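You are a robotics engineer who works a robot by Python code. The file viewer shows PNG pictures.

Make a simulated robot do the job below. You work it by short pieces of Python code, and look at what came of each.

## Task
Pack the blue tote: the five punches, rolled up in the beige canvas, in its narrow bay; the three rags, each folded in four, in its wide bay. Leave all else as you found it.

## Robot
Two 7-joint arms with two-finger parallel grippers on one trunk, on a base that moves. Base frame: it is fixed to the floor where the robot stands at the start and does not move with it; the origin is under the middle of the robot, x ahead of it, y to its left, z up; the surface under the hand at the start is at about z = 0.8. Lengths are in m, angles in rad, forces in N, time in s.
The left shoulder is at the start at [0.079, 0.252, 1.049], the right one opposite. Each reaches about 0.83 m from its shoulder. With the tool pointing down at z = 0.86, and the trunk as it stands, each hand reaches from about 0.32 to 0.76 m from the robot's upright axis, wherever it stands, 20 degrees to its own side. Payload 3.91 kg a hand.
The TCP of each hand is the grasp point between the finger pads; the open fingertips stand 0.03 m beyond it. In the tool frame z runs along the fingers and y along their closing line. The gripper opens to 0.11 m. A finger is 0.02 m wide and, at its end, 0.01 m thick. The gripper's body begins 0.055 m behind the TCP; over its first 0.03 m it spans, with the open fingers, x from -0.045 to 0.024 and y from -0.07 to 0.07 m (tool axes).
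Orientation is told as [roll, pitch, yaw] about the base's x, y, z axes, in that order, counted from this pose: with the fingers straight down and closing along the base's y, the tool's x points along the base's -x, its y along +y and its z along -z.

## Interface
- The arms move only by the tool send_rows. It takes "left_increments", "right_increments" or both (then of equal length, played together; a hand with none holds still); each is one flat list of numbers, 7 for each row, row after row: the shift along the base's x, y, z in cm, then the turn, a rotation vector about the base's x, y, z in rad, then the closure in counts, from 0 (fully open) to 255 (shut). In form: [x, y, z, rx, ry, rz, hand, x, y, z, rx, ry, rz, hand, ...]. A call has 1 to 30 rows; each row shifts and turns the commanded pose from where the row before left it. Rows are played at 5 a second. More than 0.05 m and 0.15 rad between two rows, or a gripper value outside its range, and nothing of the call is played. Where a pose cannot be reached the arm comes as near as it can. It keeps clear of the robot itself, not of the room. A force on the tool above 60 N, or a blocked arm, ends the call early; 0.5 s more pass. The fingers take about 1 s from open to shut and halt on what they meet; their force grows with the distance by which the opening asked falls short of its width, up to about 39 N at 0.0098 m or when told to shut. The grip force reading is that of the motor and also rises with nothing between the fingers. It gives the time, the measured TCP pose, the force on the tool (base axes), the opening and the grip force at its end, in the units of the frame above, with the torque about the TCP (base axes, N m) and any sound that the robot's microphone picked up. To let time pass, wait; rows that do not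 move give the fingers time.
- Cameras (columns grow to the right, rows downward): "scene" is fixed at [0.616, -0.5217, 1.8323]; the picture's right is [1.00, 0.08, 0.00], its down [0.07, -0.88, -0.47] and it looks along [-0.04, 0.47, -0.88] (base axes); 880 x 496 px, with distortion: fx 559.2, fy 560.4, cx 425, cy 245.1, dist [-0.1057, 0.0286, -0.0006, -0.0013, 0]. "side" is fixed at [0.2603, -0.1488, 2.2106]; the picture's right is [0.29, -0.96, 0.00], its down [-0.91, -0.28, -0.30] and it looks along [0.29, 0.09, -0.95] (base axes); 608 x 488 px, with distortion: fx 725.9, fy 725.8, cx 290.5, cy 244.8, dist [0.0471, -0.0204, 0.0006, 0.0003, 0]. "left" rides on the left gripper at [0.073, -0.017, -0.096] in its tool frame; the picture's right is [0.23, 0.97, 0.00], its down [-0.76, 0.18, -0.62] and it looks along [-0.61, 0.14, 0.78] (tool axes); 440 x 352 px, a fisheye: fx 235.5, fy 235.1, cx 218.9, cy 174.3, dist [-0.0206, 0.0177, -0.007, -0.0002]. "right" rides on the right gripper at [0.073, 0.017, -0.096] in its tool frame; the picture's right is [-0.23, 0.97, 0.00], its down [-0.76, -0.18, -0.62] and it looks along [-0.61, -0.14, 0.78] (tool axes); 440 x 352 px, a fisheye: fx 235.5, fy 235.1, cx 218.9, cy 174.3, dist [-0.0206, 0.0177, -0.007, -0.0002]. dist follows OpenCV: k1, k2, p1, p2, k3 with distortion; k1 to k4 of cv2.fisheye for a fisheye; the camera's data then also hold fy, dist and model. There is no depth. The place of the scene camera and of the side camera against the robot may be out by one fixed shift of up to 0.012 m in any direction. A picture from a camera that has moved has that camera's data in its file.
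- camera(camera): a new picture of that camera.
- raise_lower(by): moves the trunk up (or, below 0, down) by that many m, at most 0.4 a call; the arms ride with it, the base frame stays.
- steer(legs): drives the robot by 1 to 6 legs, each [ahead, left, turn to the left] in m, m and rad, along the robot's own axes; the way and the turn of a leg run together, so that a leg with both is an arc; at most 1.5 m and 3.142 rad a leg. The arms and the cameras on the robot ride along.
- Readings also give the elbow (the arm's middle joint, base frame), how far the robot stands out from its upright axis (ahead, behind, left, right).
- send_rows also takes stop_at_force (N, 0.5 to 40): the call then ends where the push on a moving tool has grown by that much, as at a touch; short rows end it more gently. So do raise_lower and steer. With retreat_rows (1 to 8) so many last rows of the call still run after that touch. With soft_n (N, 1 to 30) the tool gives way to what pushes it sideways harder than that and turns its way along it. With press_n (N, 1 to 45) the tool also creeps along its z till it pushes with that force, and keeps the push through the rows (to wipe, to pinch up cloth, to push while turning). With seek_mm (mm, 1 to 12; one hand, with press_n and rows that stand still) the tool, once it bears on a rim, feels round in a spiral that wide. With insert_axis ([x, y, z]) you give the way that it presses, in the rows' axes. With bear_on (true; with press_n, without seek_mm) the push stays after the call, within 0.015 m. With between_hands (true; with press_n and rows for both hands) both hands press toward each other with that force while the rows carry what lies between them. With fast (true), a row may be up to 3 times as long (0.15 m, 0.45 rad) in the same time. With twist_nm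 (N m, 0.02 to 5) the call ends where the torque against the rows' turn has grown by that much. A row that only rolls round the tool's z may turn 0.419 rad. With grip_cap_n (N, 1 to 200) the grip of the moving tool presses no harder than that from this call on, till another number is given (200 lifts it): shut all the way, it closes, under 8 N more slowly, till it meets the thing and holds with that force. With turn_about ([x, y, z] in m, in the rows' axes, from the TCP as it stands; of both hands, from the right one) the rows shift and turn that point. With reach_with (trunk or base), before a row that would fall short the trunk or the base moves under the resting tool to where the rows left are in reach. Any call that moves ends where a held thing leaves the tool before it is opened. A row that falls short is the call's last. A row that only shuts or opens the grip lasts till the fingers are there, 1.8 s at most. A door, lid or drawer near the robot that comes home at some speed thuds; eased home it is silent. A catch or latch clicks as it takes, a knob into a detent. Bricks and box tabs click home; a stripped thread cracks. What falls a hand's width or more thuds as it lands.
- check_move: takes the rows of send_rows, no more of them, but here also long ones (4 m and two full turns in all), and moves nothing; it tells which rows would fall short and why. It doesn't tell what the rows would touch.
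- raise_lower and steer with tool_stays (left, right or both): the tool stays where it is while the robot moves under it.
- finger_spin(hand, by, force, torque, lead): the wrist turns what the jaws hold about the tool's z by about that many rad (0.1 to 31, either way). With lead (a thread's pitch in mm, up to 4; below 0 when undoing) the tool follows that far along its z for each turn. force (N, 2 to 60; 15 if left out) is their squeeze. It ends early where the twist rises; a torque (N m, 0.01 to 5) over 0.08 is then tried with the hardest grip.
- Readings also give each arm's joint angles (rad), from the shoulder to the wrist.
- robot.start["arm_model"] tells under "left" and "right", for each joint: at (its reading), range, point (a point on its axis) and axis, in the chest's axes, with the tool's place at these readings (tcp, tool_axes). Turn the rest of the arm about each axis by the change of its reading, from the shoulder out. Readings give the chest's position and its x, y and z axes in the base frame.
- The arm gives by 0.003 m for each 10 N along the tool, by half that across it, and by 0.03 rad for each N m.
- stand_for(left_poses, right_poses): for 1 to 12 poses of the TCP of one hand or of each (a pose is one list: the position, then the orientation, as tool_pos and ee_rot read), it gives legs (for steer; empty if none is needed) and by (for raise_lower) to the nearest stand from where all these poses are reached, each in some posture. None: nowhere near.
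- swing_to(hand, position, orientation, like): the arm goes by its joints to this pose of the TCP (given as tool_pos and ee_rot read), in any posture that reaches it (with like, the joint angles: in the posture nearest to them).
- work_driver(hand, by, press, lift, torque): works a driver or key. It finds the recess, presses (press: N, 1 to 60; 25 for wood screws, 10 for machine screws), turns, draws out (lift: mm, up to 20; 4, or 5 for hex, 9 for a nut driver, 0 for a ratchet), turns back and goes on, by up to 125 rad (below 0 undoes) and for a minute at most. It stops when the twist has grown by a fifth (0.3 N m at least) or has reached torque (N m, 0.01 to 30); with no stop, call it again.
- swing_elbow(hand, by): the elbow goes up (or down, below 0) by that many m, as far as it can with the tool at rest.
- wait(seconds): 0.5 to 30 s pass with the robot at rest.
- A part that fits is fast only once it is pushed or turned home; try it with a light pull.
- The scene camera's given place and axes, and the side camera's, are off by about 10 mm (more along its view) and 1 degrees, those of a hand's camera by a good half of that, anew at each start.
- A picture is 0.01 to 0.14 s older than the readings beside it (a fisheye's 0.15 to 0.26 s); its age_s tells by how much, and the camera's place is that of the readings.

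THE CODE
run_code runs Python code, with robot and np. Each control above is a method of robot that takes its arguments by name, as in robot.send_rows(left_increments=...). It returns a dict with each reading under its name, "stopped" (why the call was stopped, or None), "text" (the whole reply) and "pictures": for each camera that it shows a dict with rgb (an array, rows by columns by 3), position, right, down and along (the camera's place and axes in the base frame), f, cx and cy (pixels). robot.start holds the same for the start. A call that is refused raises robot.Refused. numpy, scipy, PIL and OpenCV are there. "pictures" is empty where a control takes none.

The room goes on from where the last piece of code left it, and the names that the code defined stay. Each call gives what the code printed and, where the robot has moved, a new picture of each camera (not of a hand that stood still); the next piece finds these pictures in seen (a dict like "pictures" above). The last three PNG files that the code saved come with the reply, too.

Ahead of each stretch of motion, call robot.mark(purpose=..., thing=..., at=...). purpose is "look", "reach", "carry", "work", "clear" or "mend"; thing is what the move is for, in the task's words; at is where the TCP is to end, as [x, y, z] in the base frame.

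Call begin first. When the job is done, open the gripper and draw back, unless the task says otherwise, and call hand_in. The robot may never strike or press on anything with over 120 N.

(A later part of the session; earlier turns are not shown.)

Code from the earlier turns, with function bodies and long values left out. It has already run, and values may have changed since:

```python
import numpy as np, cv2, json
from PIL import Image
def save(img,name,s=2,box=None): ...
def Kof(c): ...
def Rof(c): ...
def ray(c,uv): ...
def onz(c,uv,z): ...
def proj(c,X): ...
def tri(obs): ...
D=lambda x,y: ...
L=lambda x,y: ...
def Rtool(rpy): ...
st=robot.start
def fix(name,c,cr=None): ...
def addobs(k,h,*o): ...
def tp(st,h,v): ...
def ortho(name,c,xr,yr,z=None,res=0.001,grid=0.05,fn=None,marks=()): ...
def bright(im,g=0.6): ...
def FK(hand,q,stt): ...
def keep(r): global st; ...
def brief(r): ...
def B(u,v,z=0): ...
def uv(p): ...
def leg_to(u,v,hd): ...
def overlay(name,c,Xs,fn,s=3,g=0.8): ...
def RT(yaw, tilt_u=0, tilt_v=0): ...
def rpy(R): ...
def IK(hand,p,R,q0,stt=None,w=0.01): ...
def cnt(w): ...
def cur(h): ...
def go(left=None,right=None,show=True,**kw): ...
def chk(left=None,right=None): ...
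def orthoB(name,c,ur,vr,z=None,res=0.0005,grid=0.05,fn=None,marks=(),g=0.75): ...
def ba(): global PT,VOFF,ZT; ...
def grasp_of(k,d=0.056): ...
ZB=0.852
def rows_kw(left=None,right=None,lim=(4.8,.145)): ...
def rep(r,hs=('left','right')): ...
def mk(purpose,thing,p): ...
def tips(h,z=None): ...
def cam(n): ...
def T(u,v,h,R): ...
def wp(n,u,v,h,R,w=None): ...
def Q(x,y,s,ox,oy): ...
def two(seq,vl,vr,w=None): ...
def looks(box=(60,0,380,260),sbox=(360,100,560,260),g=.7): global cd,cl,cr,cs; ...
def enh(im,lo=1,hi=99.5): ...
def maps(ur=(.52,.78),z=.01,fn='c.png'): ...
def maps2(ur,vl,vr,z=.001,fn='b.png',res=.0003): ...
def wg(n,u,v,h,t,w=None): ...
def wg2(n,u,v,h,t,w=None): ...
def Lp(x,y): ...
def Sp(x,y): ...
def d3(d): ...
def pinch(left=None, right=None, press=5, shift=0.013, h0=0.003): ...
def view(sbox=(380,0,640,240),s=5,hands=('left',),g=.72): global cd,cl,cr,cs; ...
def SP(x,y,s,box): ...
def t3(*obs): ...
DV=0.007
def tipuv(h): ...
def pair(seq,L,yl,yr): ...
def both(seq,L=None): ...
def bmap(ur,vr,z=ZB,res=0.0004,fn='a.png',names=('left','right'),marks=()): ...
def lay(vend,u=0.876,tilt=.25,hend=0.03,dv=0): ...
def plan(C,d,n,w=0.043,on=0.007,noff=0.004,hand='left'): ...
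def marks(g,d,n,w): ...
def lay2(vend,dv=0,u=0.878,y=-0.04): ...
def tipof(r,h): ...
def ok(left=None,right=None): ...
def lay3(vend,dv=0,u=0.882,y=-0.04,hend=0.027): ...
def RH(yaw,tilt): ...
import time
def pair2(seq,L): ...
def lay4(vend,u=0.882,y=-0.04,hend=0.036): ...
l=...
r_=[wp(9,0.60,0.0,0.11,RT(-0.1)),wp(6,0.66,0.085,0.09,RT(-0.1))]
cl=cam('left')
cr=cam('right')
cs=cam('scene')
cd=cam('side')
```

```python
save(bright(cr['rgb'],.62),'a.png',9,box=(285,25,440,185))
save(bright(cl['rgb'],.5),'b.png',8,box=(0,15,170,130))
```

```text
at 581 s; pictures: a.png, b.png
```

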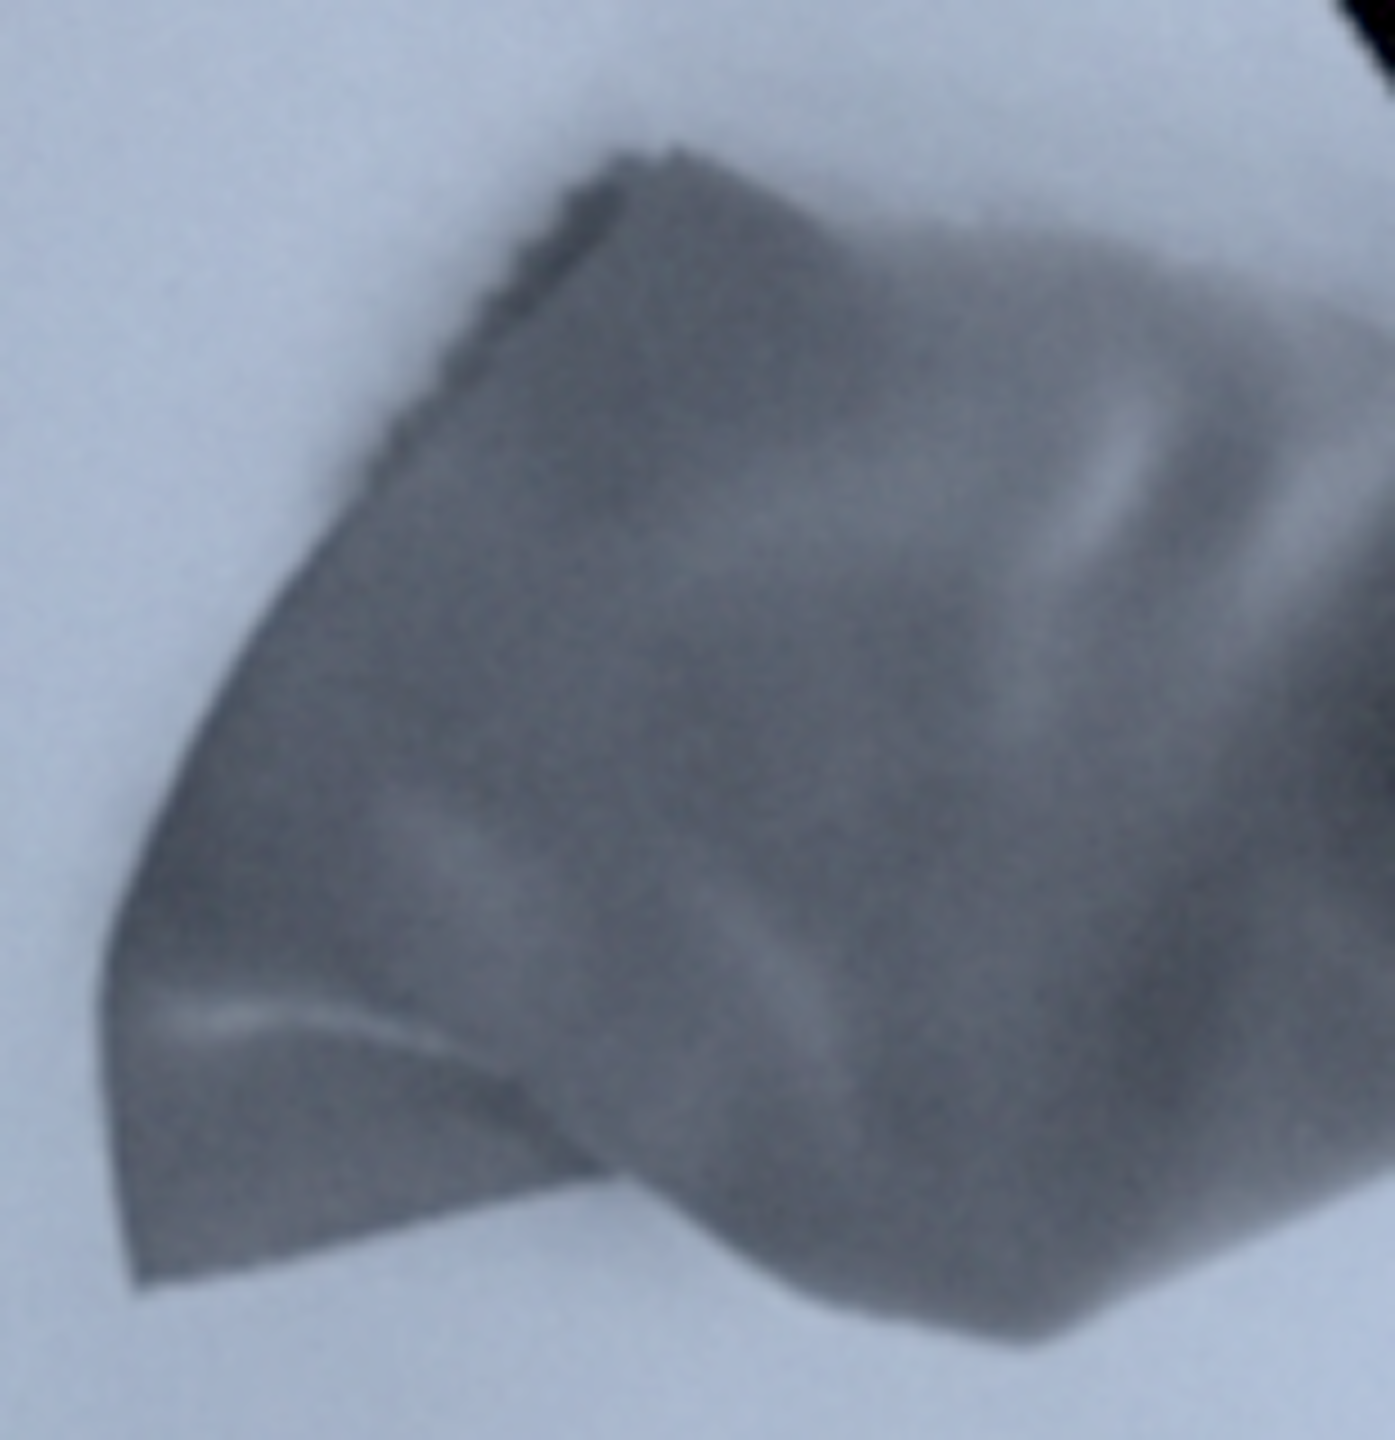

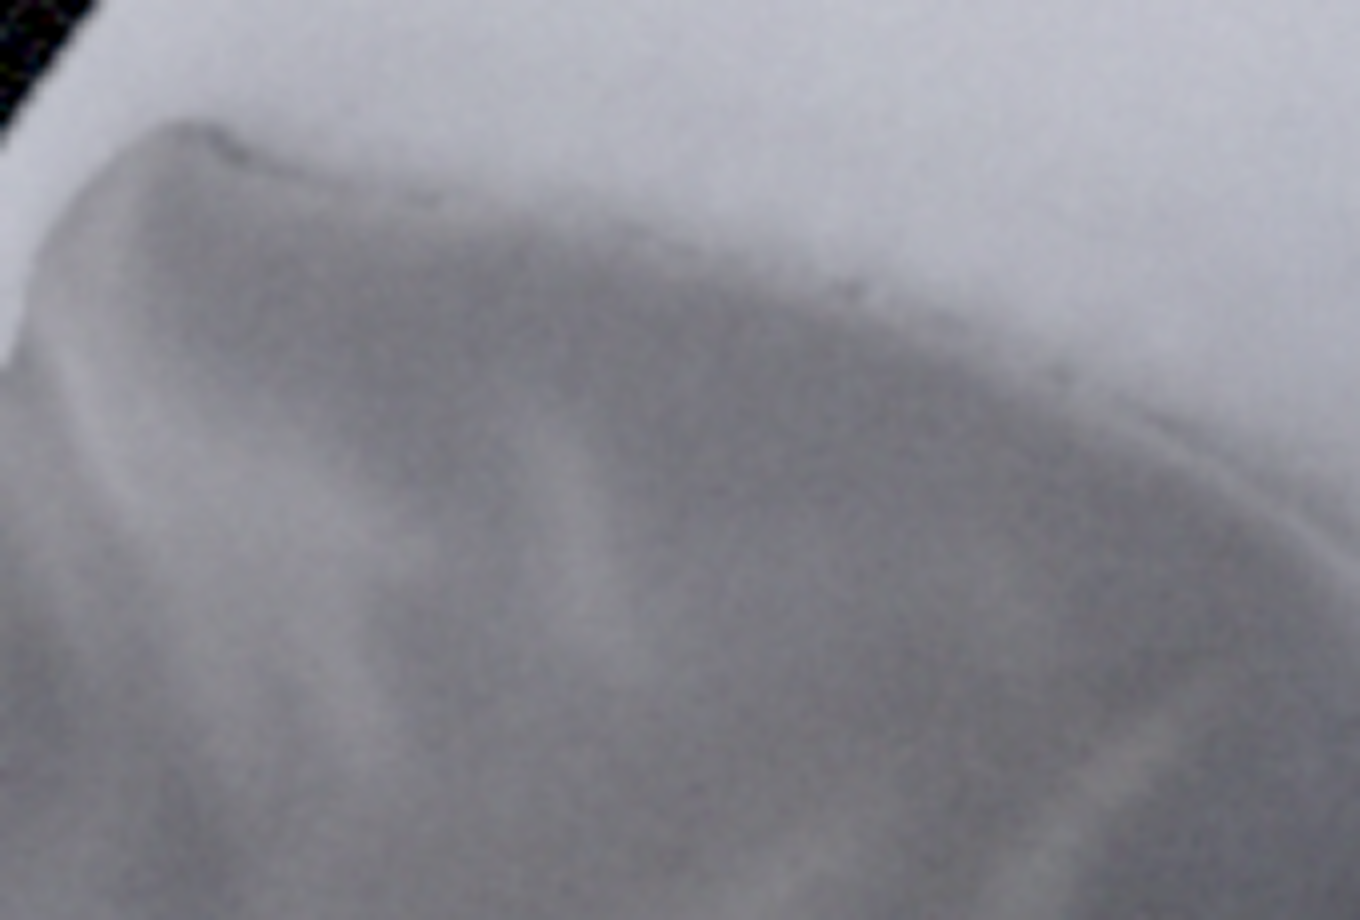

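```python
g,Rr_,d,n,yr=plan((0.770,0.155),(0.02,1),(-1,0),hand='right',on=0.015,noff=0.005); print(g,yr)
w0=[wp(4,*g,0.03,Rr_,0.043),wp(2,*g,0.0025,Rr_)]
if ok(right=w0+[wp(3,*(g+.006*d),0.002,Rr_)]):
    mk('mend','the grey rag',T(*g,0.003,Rr_))
    r=go(right=w0,show=False)
    r=go(right=[(3,None,None,None)],press_n=7,show=False)
    r=go(right=[(4,cur('right')[0]+.006*d3(d),None,0.0),(2,None,None,None)],press_n=7)
    print(tipuv('left'),tipuv('right'),np.linalg.norm(tipuv('left')-[0,DV,0]-tipuv('right')))
    if r['right_width']>0.001:
        l,r_=pair2([(3,(0.715,0.305,0.10),(-0.3,0.95,0.12),RT(-0.05),RT(-0.05)),(4,(0.66,0.23,0.21),(-0.36,0.93,0),RT(-0.2),RT(-0.2)),(4,(0.59,0.135,0.225),(-0.42,0.91,0),RT(-0.3),RT(-0.3))],0.265)
        if ok(l,r_):
            mk('mend','the grey rag',r_[-1][1]); r=go(l,r_)
cl=cam('left');cr=cam('right');cs=cam('scene');cd=cam('side')
save(np.vstack([bright(cl['rgb'],.55)[:230],bright(cr['rgb'],.6)[:230]]),'a.png',2.6)
```

```text
[0.7657 0.1916] -0.01999733397315053
right hand would fall short: row 11 (row 11: the arm would meet the robot's body; short by 0.003 m and 0.0 rad; the last pose is in reach with the trunk moved by -0.05 m; with reach_with the robot looks for a place from which the rows are in reach)
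at 581 s; pictures: scene, side, a.png
```

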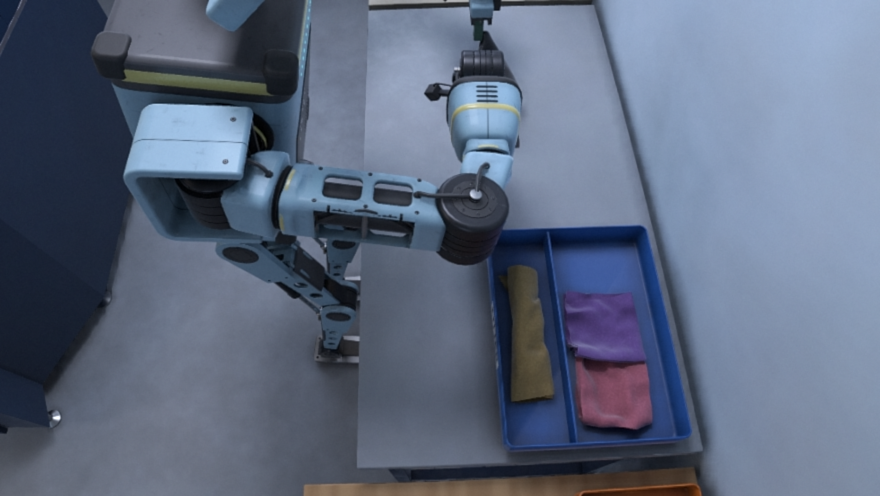

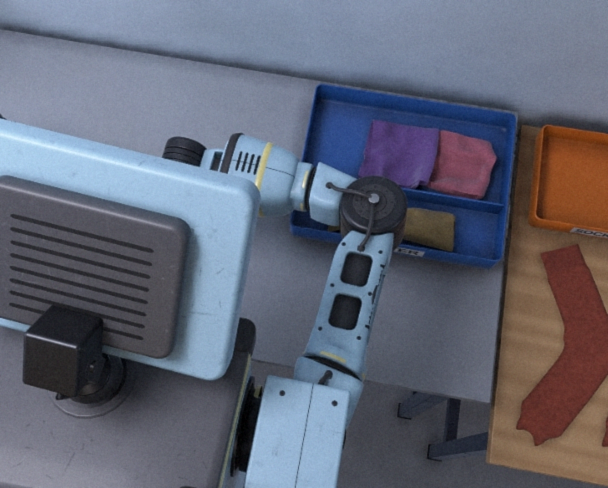

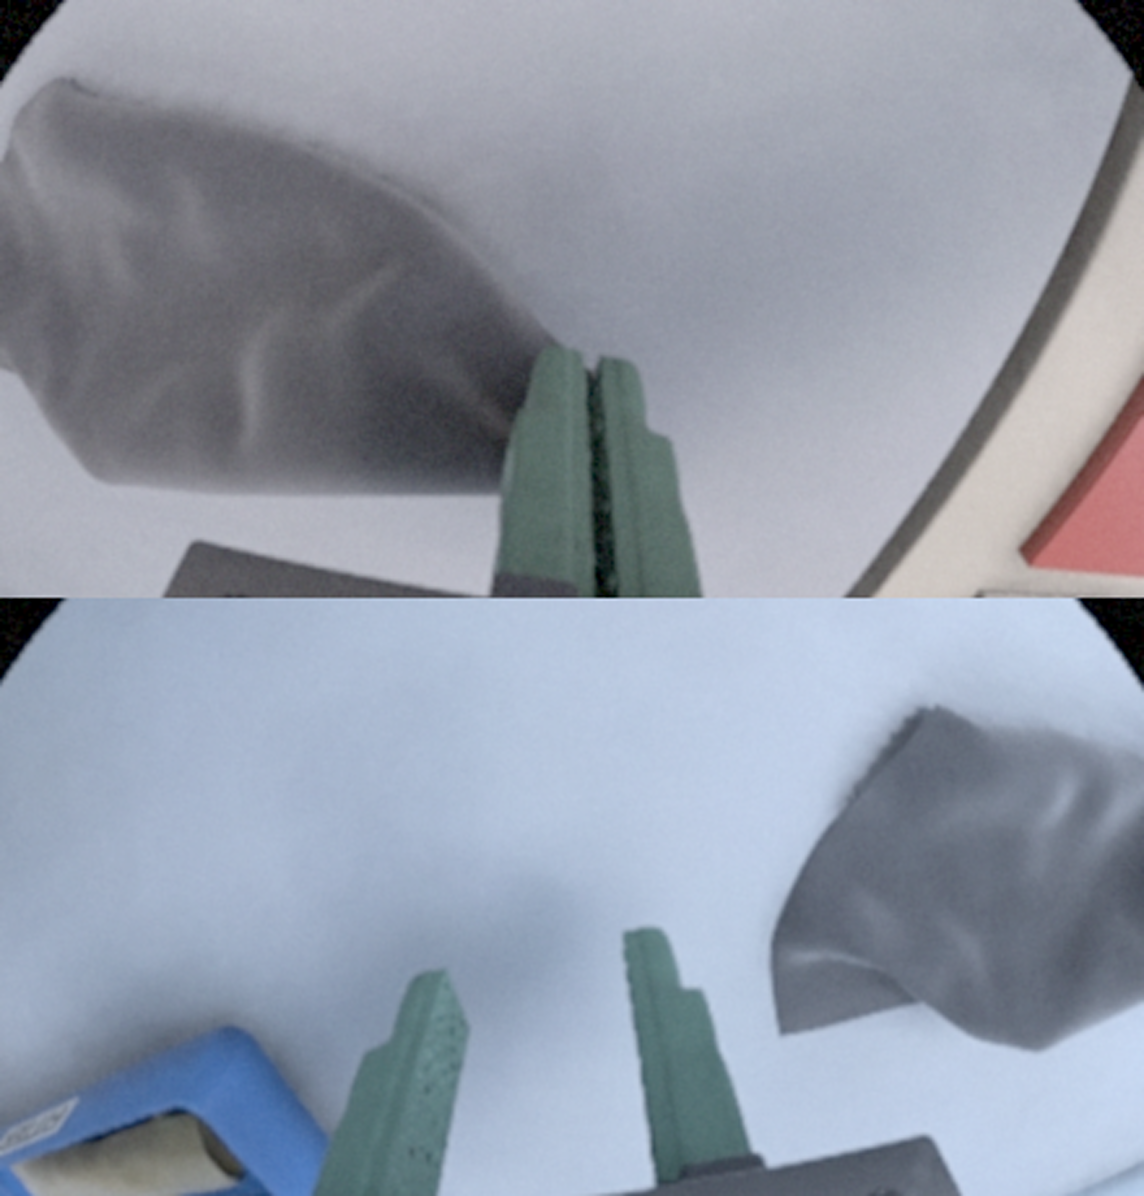

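```python
g,Rr_,d,n,yr=plan((0.770,0.155),(0.02,1),(-1,0),hand='right',on=0.012,noff=0.005); print(g,yr)
w0=[wp(4,*g,0.03,Rr_,0.043),wp(2,*g,0.0025,Rr_)]
if ok(right=w0+[wp(3,*(g+.002*d),0.000,Rr_)]):
    mk('mend','the grey rag',T(*g,0.003,Rr_))
    r=go(right=w0,show=False)
    r=go(right=[(3,None,None,None)],press_n=7,show=False)
    r=go(right=[(4,None,None,0.0),(2,None,None,None)],press_n=7)
    print(tipuv('left'),tipuv('right'),np.linalg.norm(tipuv('left')-[0,DV,0]-tipuv('right')))
    if r['right_width']>0.001:
        l,r_=pair2([(3,(0.715,0.295,0.10),(-0.3,0.95,0.12),RT(-0.05),RT(-0.05)),(4,(0.66,0.22,0.21),(-0.36,0.93,0),RT(-0.2),RT(-0.2)),(4,(0.59,0.135,0.225),(-0.42,0.91,0),RT(-0.3),RT(-0.3))],0.268)
        if ok(l,r_):
            mk('mend','the grey rag',r_[-1][1]); r=go(l,r_)
cl=cam('left');cr=cam('right');cs=cam('scene');cd=cam('side')
save(np.vstack([bright(cl['rgb'],.55)[:230],bright(cr['rgb'],.6)[:230]]),'a.png',2.6)
```

```text
[0.7657 0.1886] -0.01999733397315053
t 585.9 stopped: None
  right uvz [0.7657 0.1887 0.8839] rpy [-0.002, -0.004, 0.082] w 0.0026 gf 25.0 F [1.1, -0.7, 6.9] T [0.01, 0.06, 0.02] q [1.51, -0.305, -1.707, 0.667, -1.703, 1.332, -2.115]
[0.6901 0.4447 0.0591] [0.7658 0.1886 0.0019] 0.266549315852038
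t 588.6 stopped: None
  left uvz [0.5345 0.2644 1.1065] rpy [-0.004, 0.007, -0.199] w 0.0023 gf 39.1 F [0.1, 0.3, -0.3] T [-0.03, 0.01, 0.05] q [2.344, 0.866, -1.915, 2.485, -1.274, 1.354, -1.918]
  right uvz [0.6461 0.014  1.1047] rpy [0.001, 0.002, -0.194] w 0.0026 gf 24.7 F [0.7, 0.6, 0.0] T [-0.05, 0.12, 0.05] q [1.859, 0.445, -1.473, 1.951, -1.466, 1.662, -1.332]
at 589 s; pictures: scene, right, left, side, a.png
```

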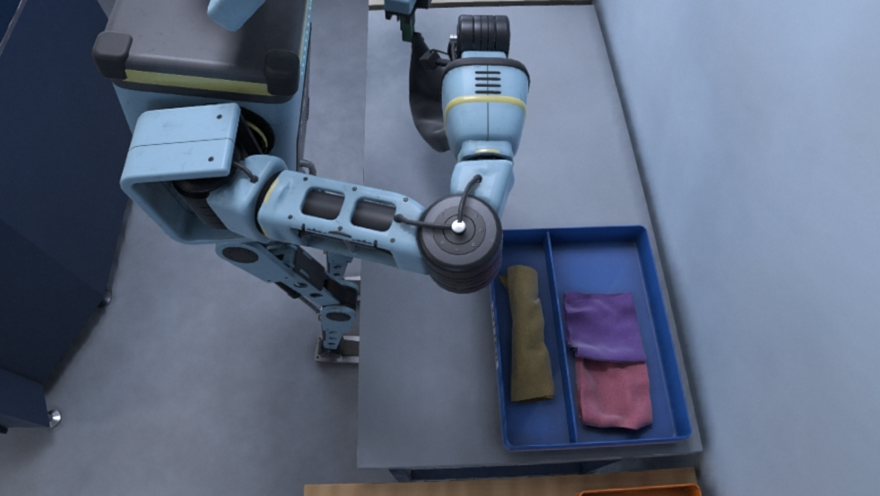

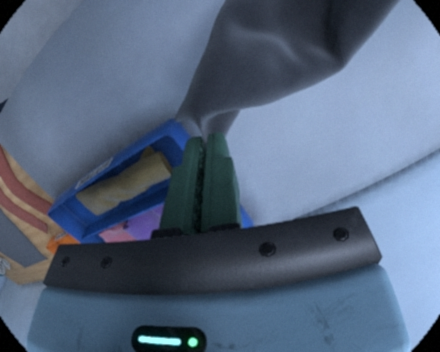

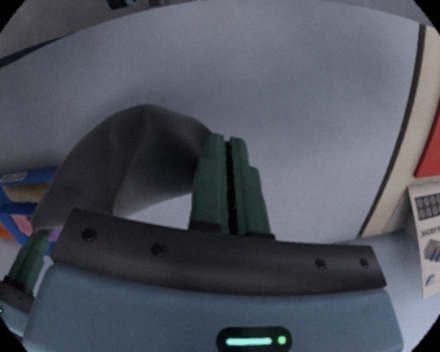

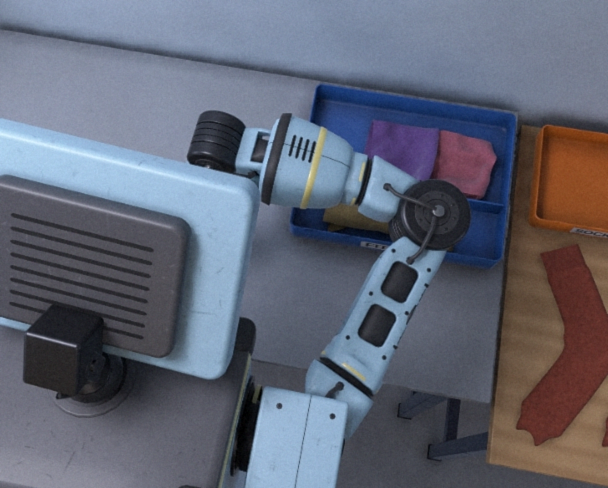

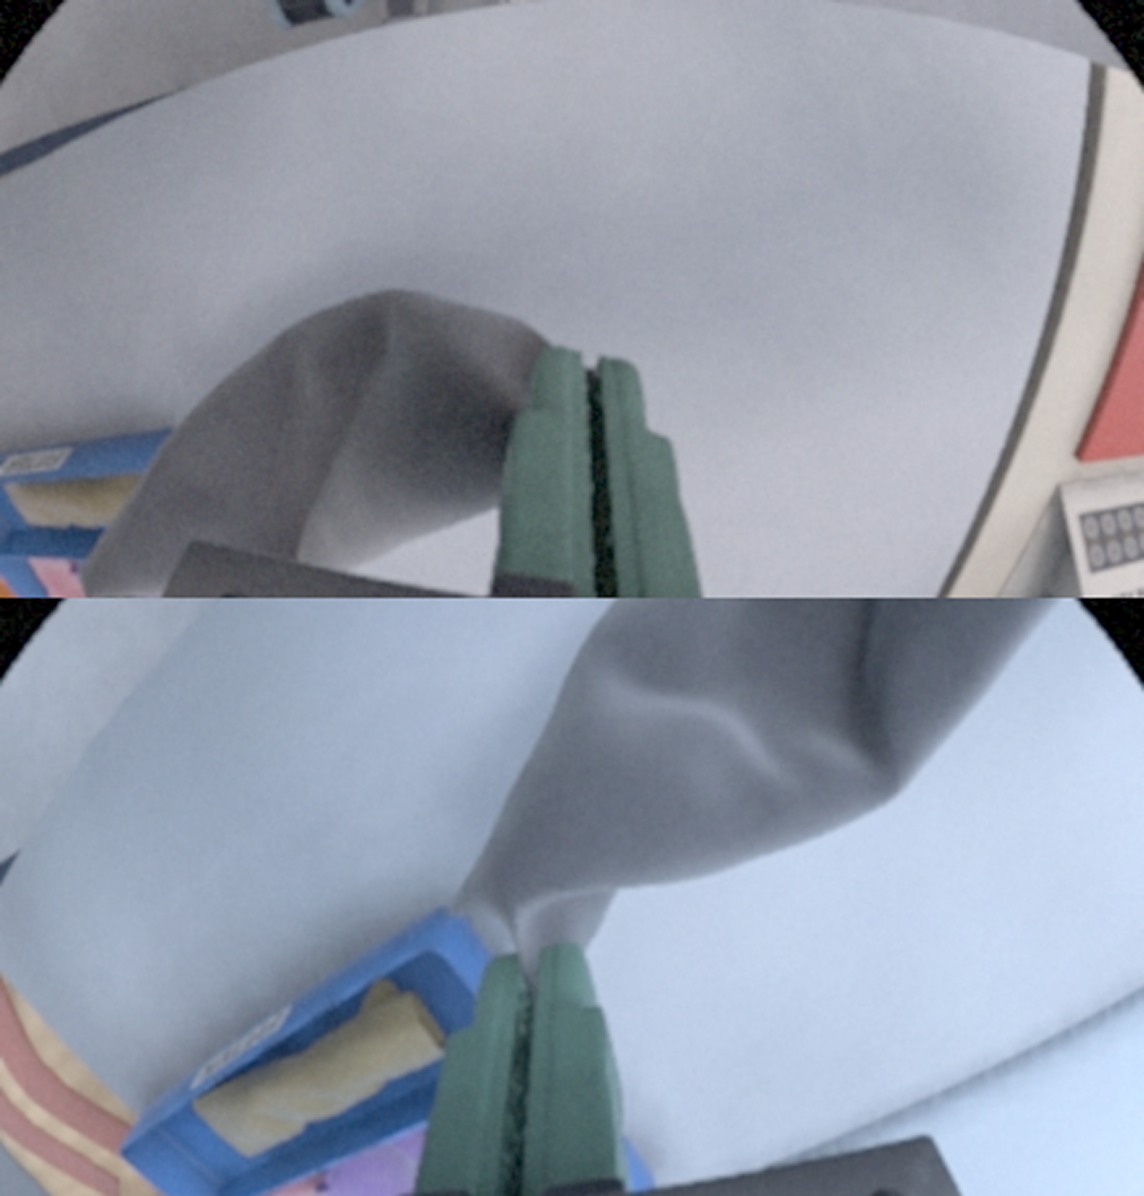

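```python
e=(-0.42,0.91,0); pdir=np.array([0.91,0.42]); c0_=np.array([0.59,0.135])
S2=[(3,0.0,0.225),(2,0.025,0.19),(3,0.085,0.135),(3,0.14,0.08),(2,0.172,0.045)]
l,r_=pair2([(n,(*(c0_+pdir*s),h),e,RT(-0.35),RT(-0.35)) for n,s,h in S2],0.293)
print(uv(r_[-1][1]),uv(l[-1][1]))
if ok(l,r_):
    mk('mend','the grey rag',r_[-1][1]); r=go(l,r_)
cl=cam('left');cr=cam('right');cs=cam('scene');cd=cam('side')
save(np.vstack([bright(cl['rgb'],.55)[:230],bright(cr['rgb'],.6)[:230]]),'a.png',2.6)
save(bright(cs['rgb'],.5),'b.png',7,box=(400,50,580,200))
```

```text
[0.8079 0.0742 0.927 ] [0.6851 0.3473 0.927 ]
t 593.7 stopped: None
  left uvz [0.6854 0.3466 0.9278] rpy [0.002, -0.004, -0.258] w 0.0023 gf 38.9 F [0.2, 0.2, -0.3] T [-0.03, 0.03, 0.03] q [1.925, 0.871, -2.131, 1.916, -1.648, 1.112, -2.464]
  right uvz [0.8074 0.0739 0.9275] rpy [-0.002, 0.0, -0.253] w 0.0026 gf 24.1 F [-0.2, 0.3, 0.1] T [-0.04, 0.0, 0.06] q [1.59, 0.045, -1.632, 1.002, -1.702, 1.407, -1.813]
at 594 s; pictures: scene, right, left, side, a.png, b.png
```

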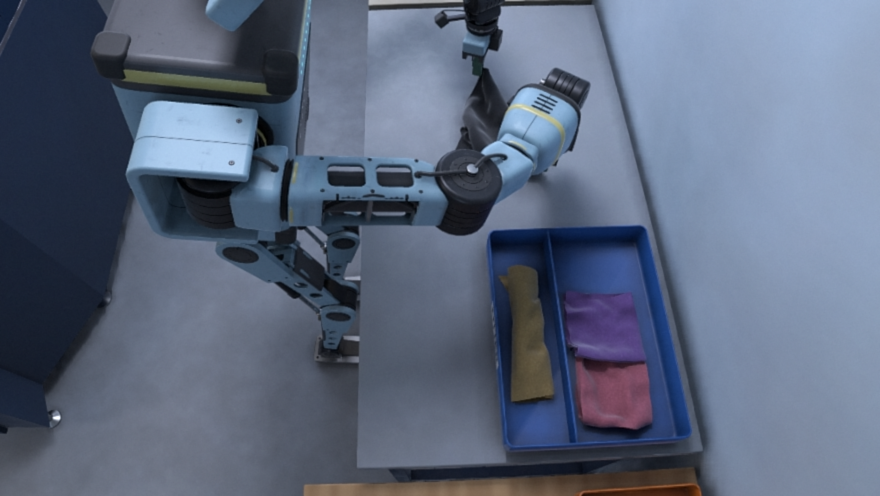

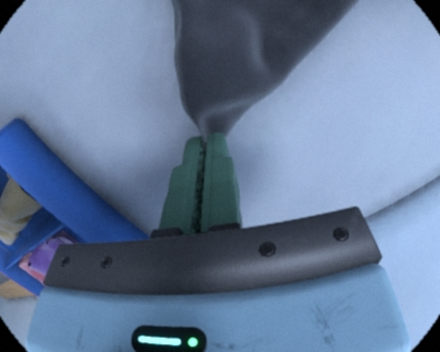

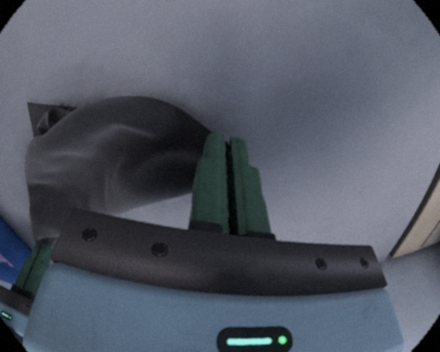

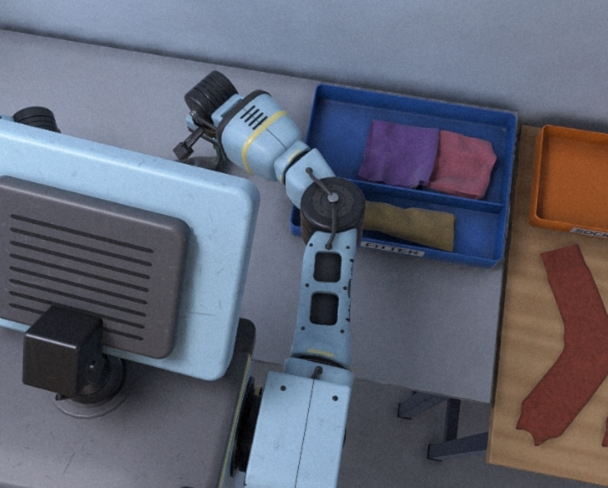

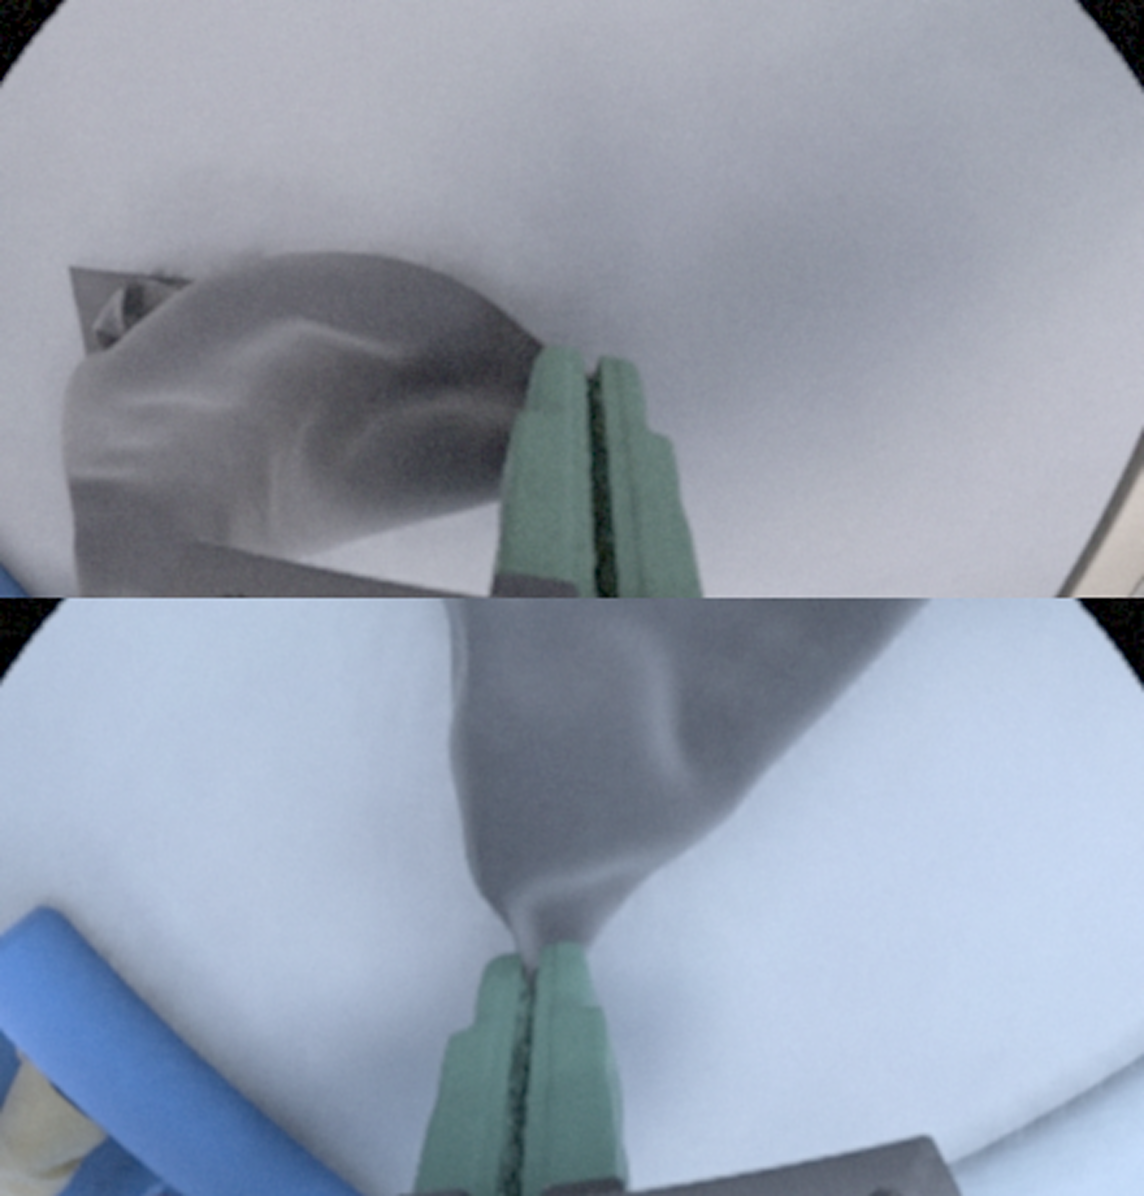

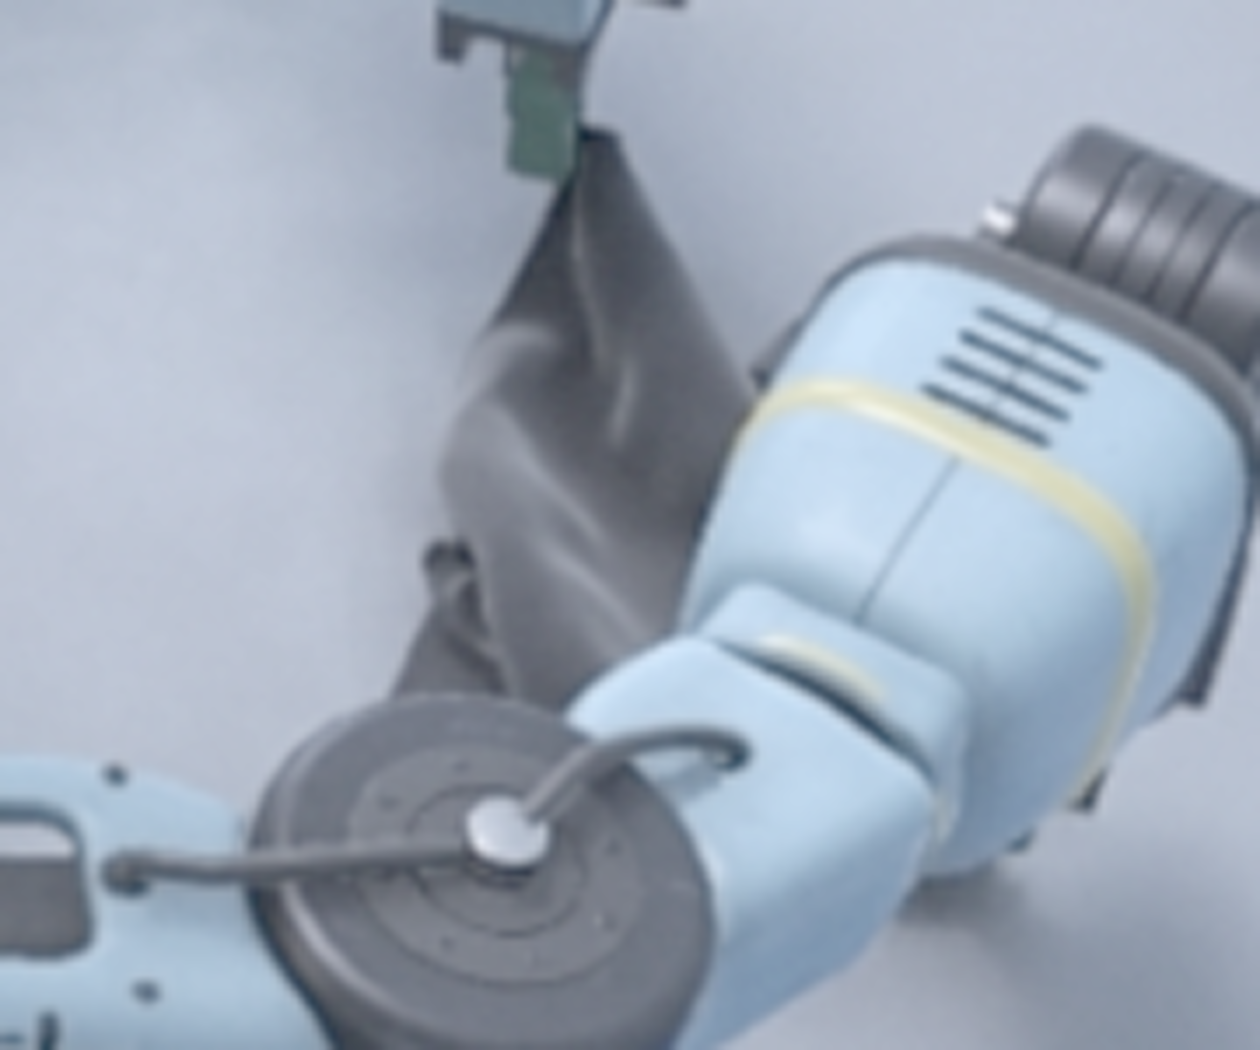

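```python
ims=[cam('left')['rgb'].astype(float) for i in range(4)]
save(bright(np.mean(ims,0).astype(np.uint8),.55),'a.png',14,box=(15,85,105,160))
ims=[cam('scene')['rgb'].astype(float) for i in range(4)]
save(bright(np.mean(ims,0).astype(np.uint8),.5),'b.png',22,box=(448,108,498,158))
orthoB('left',cl,(0.58,0.76),(0.08,0.30),z=ZB,res=0.0002,grid=0.02,fn='c.png',g=.55);
```

```text
at 594 s; pictures: a.png, b.png, c.png
```

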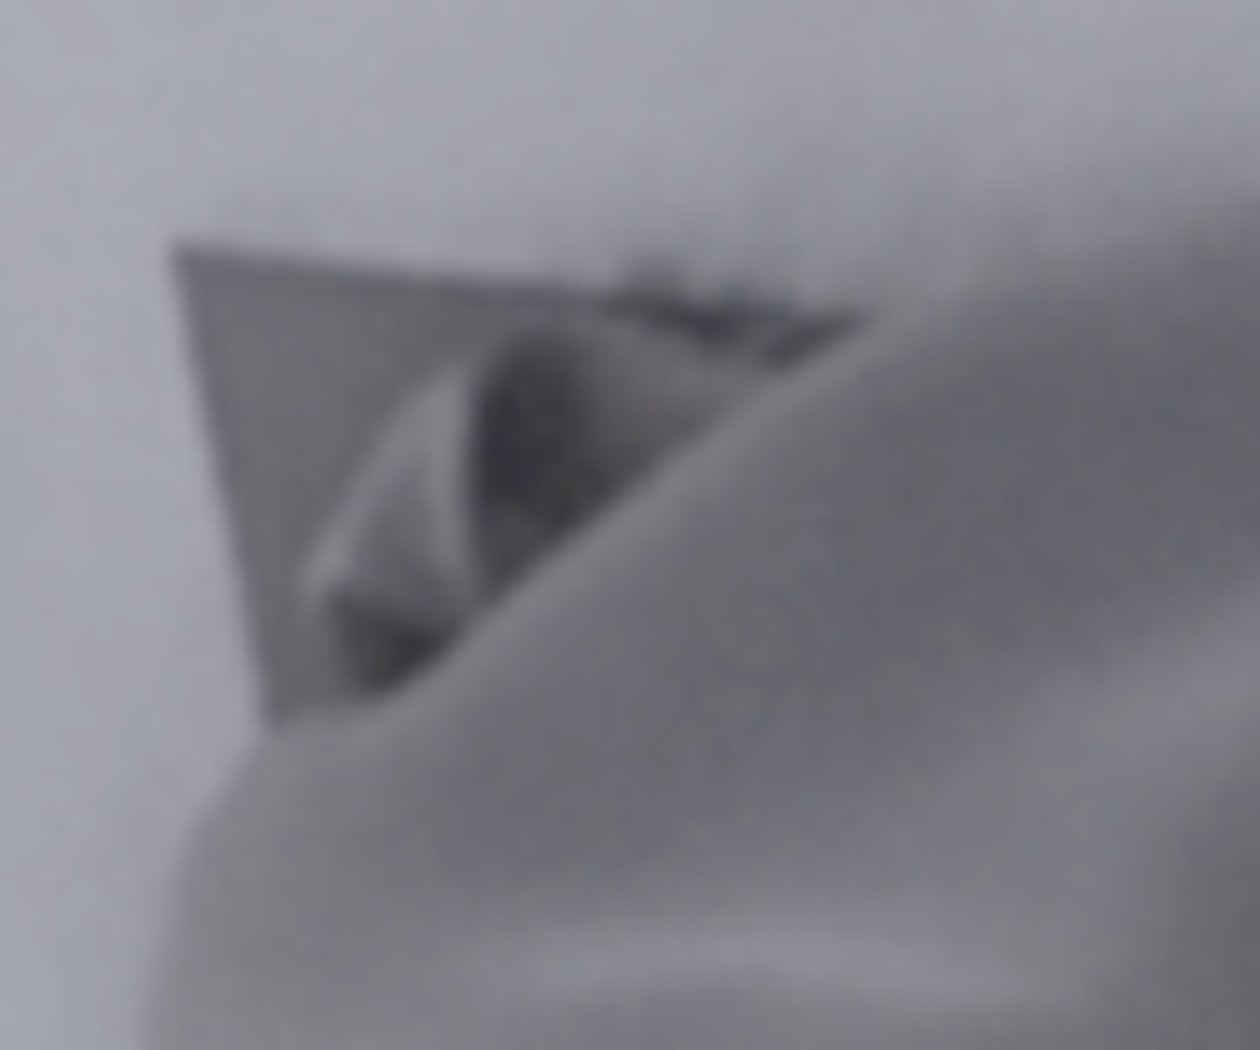

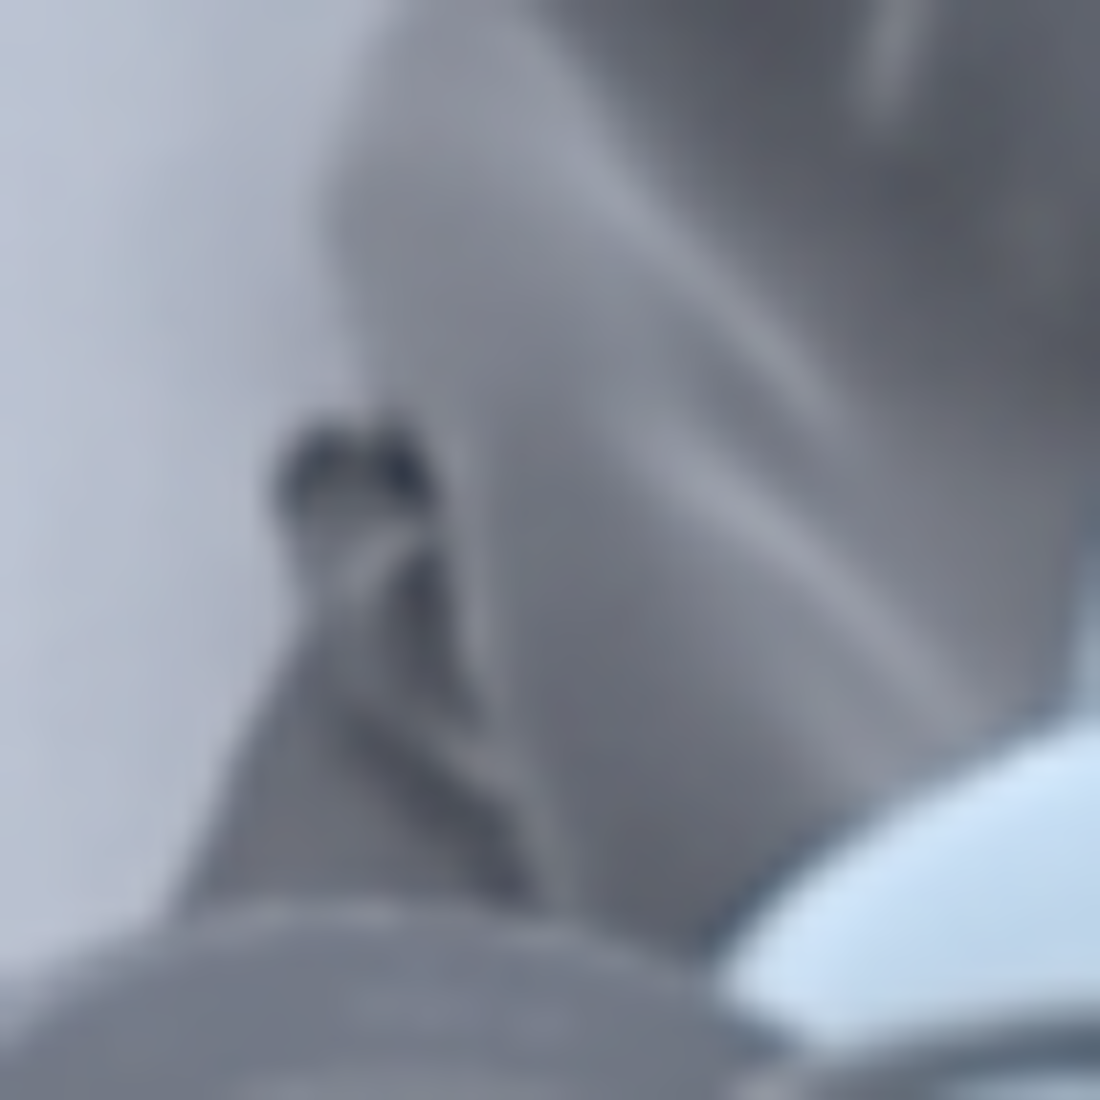

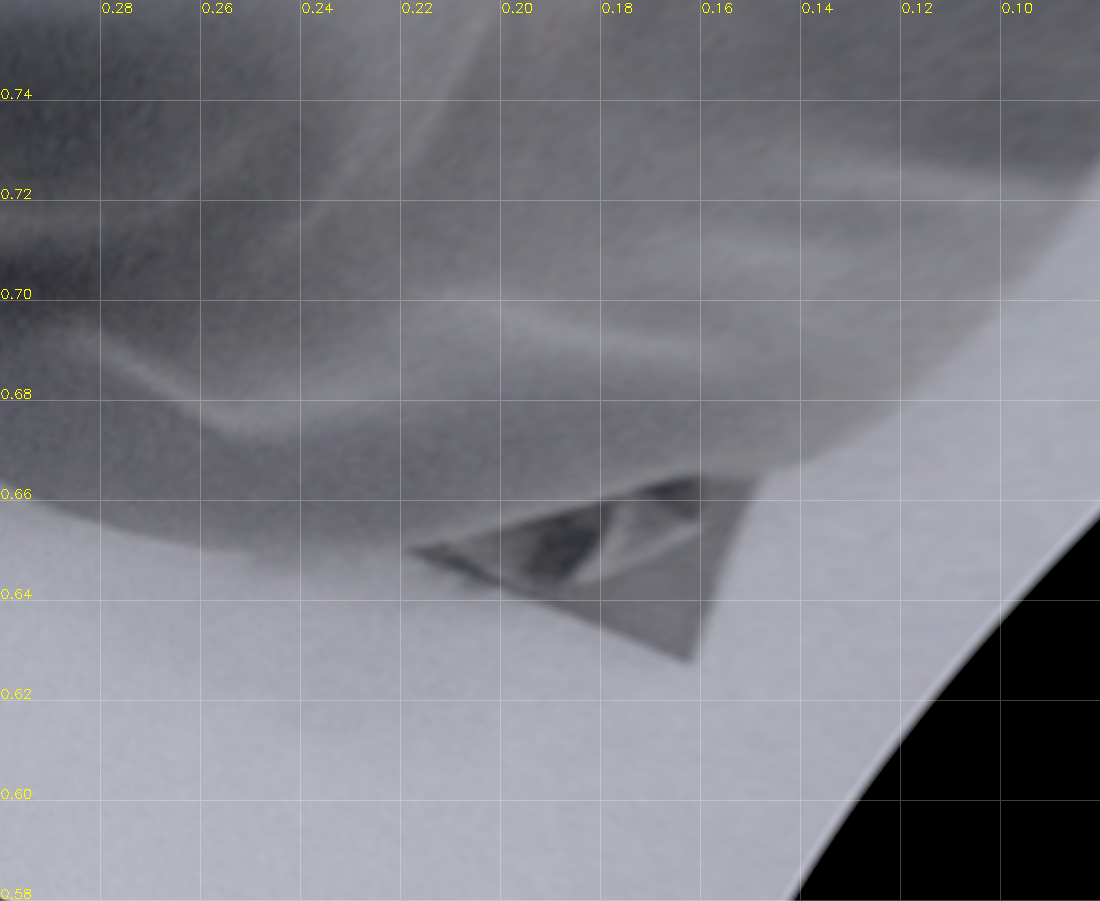

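```python
import linecache
cl=cam('left');cr=cam('right');cs=cam('scene');cd=cam('side')
save(np.hstack([bright(cl['rgb'],0.75),bright(cr['rgb'],0.75)]),'a.png',2)
im=np.hstack([orthoB('scene',cs,(0.5,0.95),(-0.05,0.5),z=ZB,res=0.0007),orthoB('side',cd,(0.5,0.95),(-0.05,0.5),z=ZB,res=0.0007)])
Image.fromarray(im).save('b.png')
save(cs['rgb'],'c.png',1.6)
print(tipuv('left'),tipuv('right'),st['left_width'],st['right_width'])
```

```text
[0.6856 0.3466 0.0458] [0.8074 0.0738 0.0455] 0.0023 0.0026
at 594 s; pictures: a.png, b.png, c.png
```

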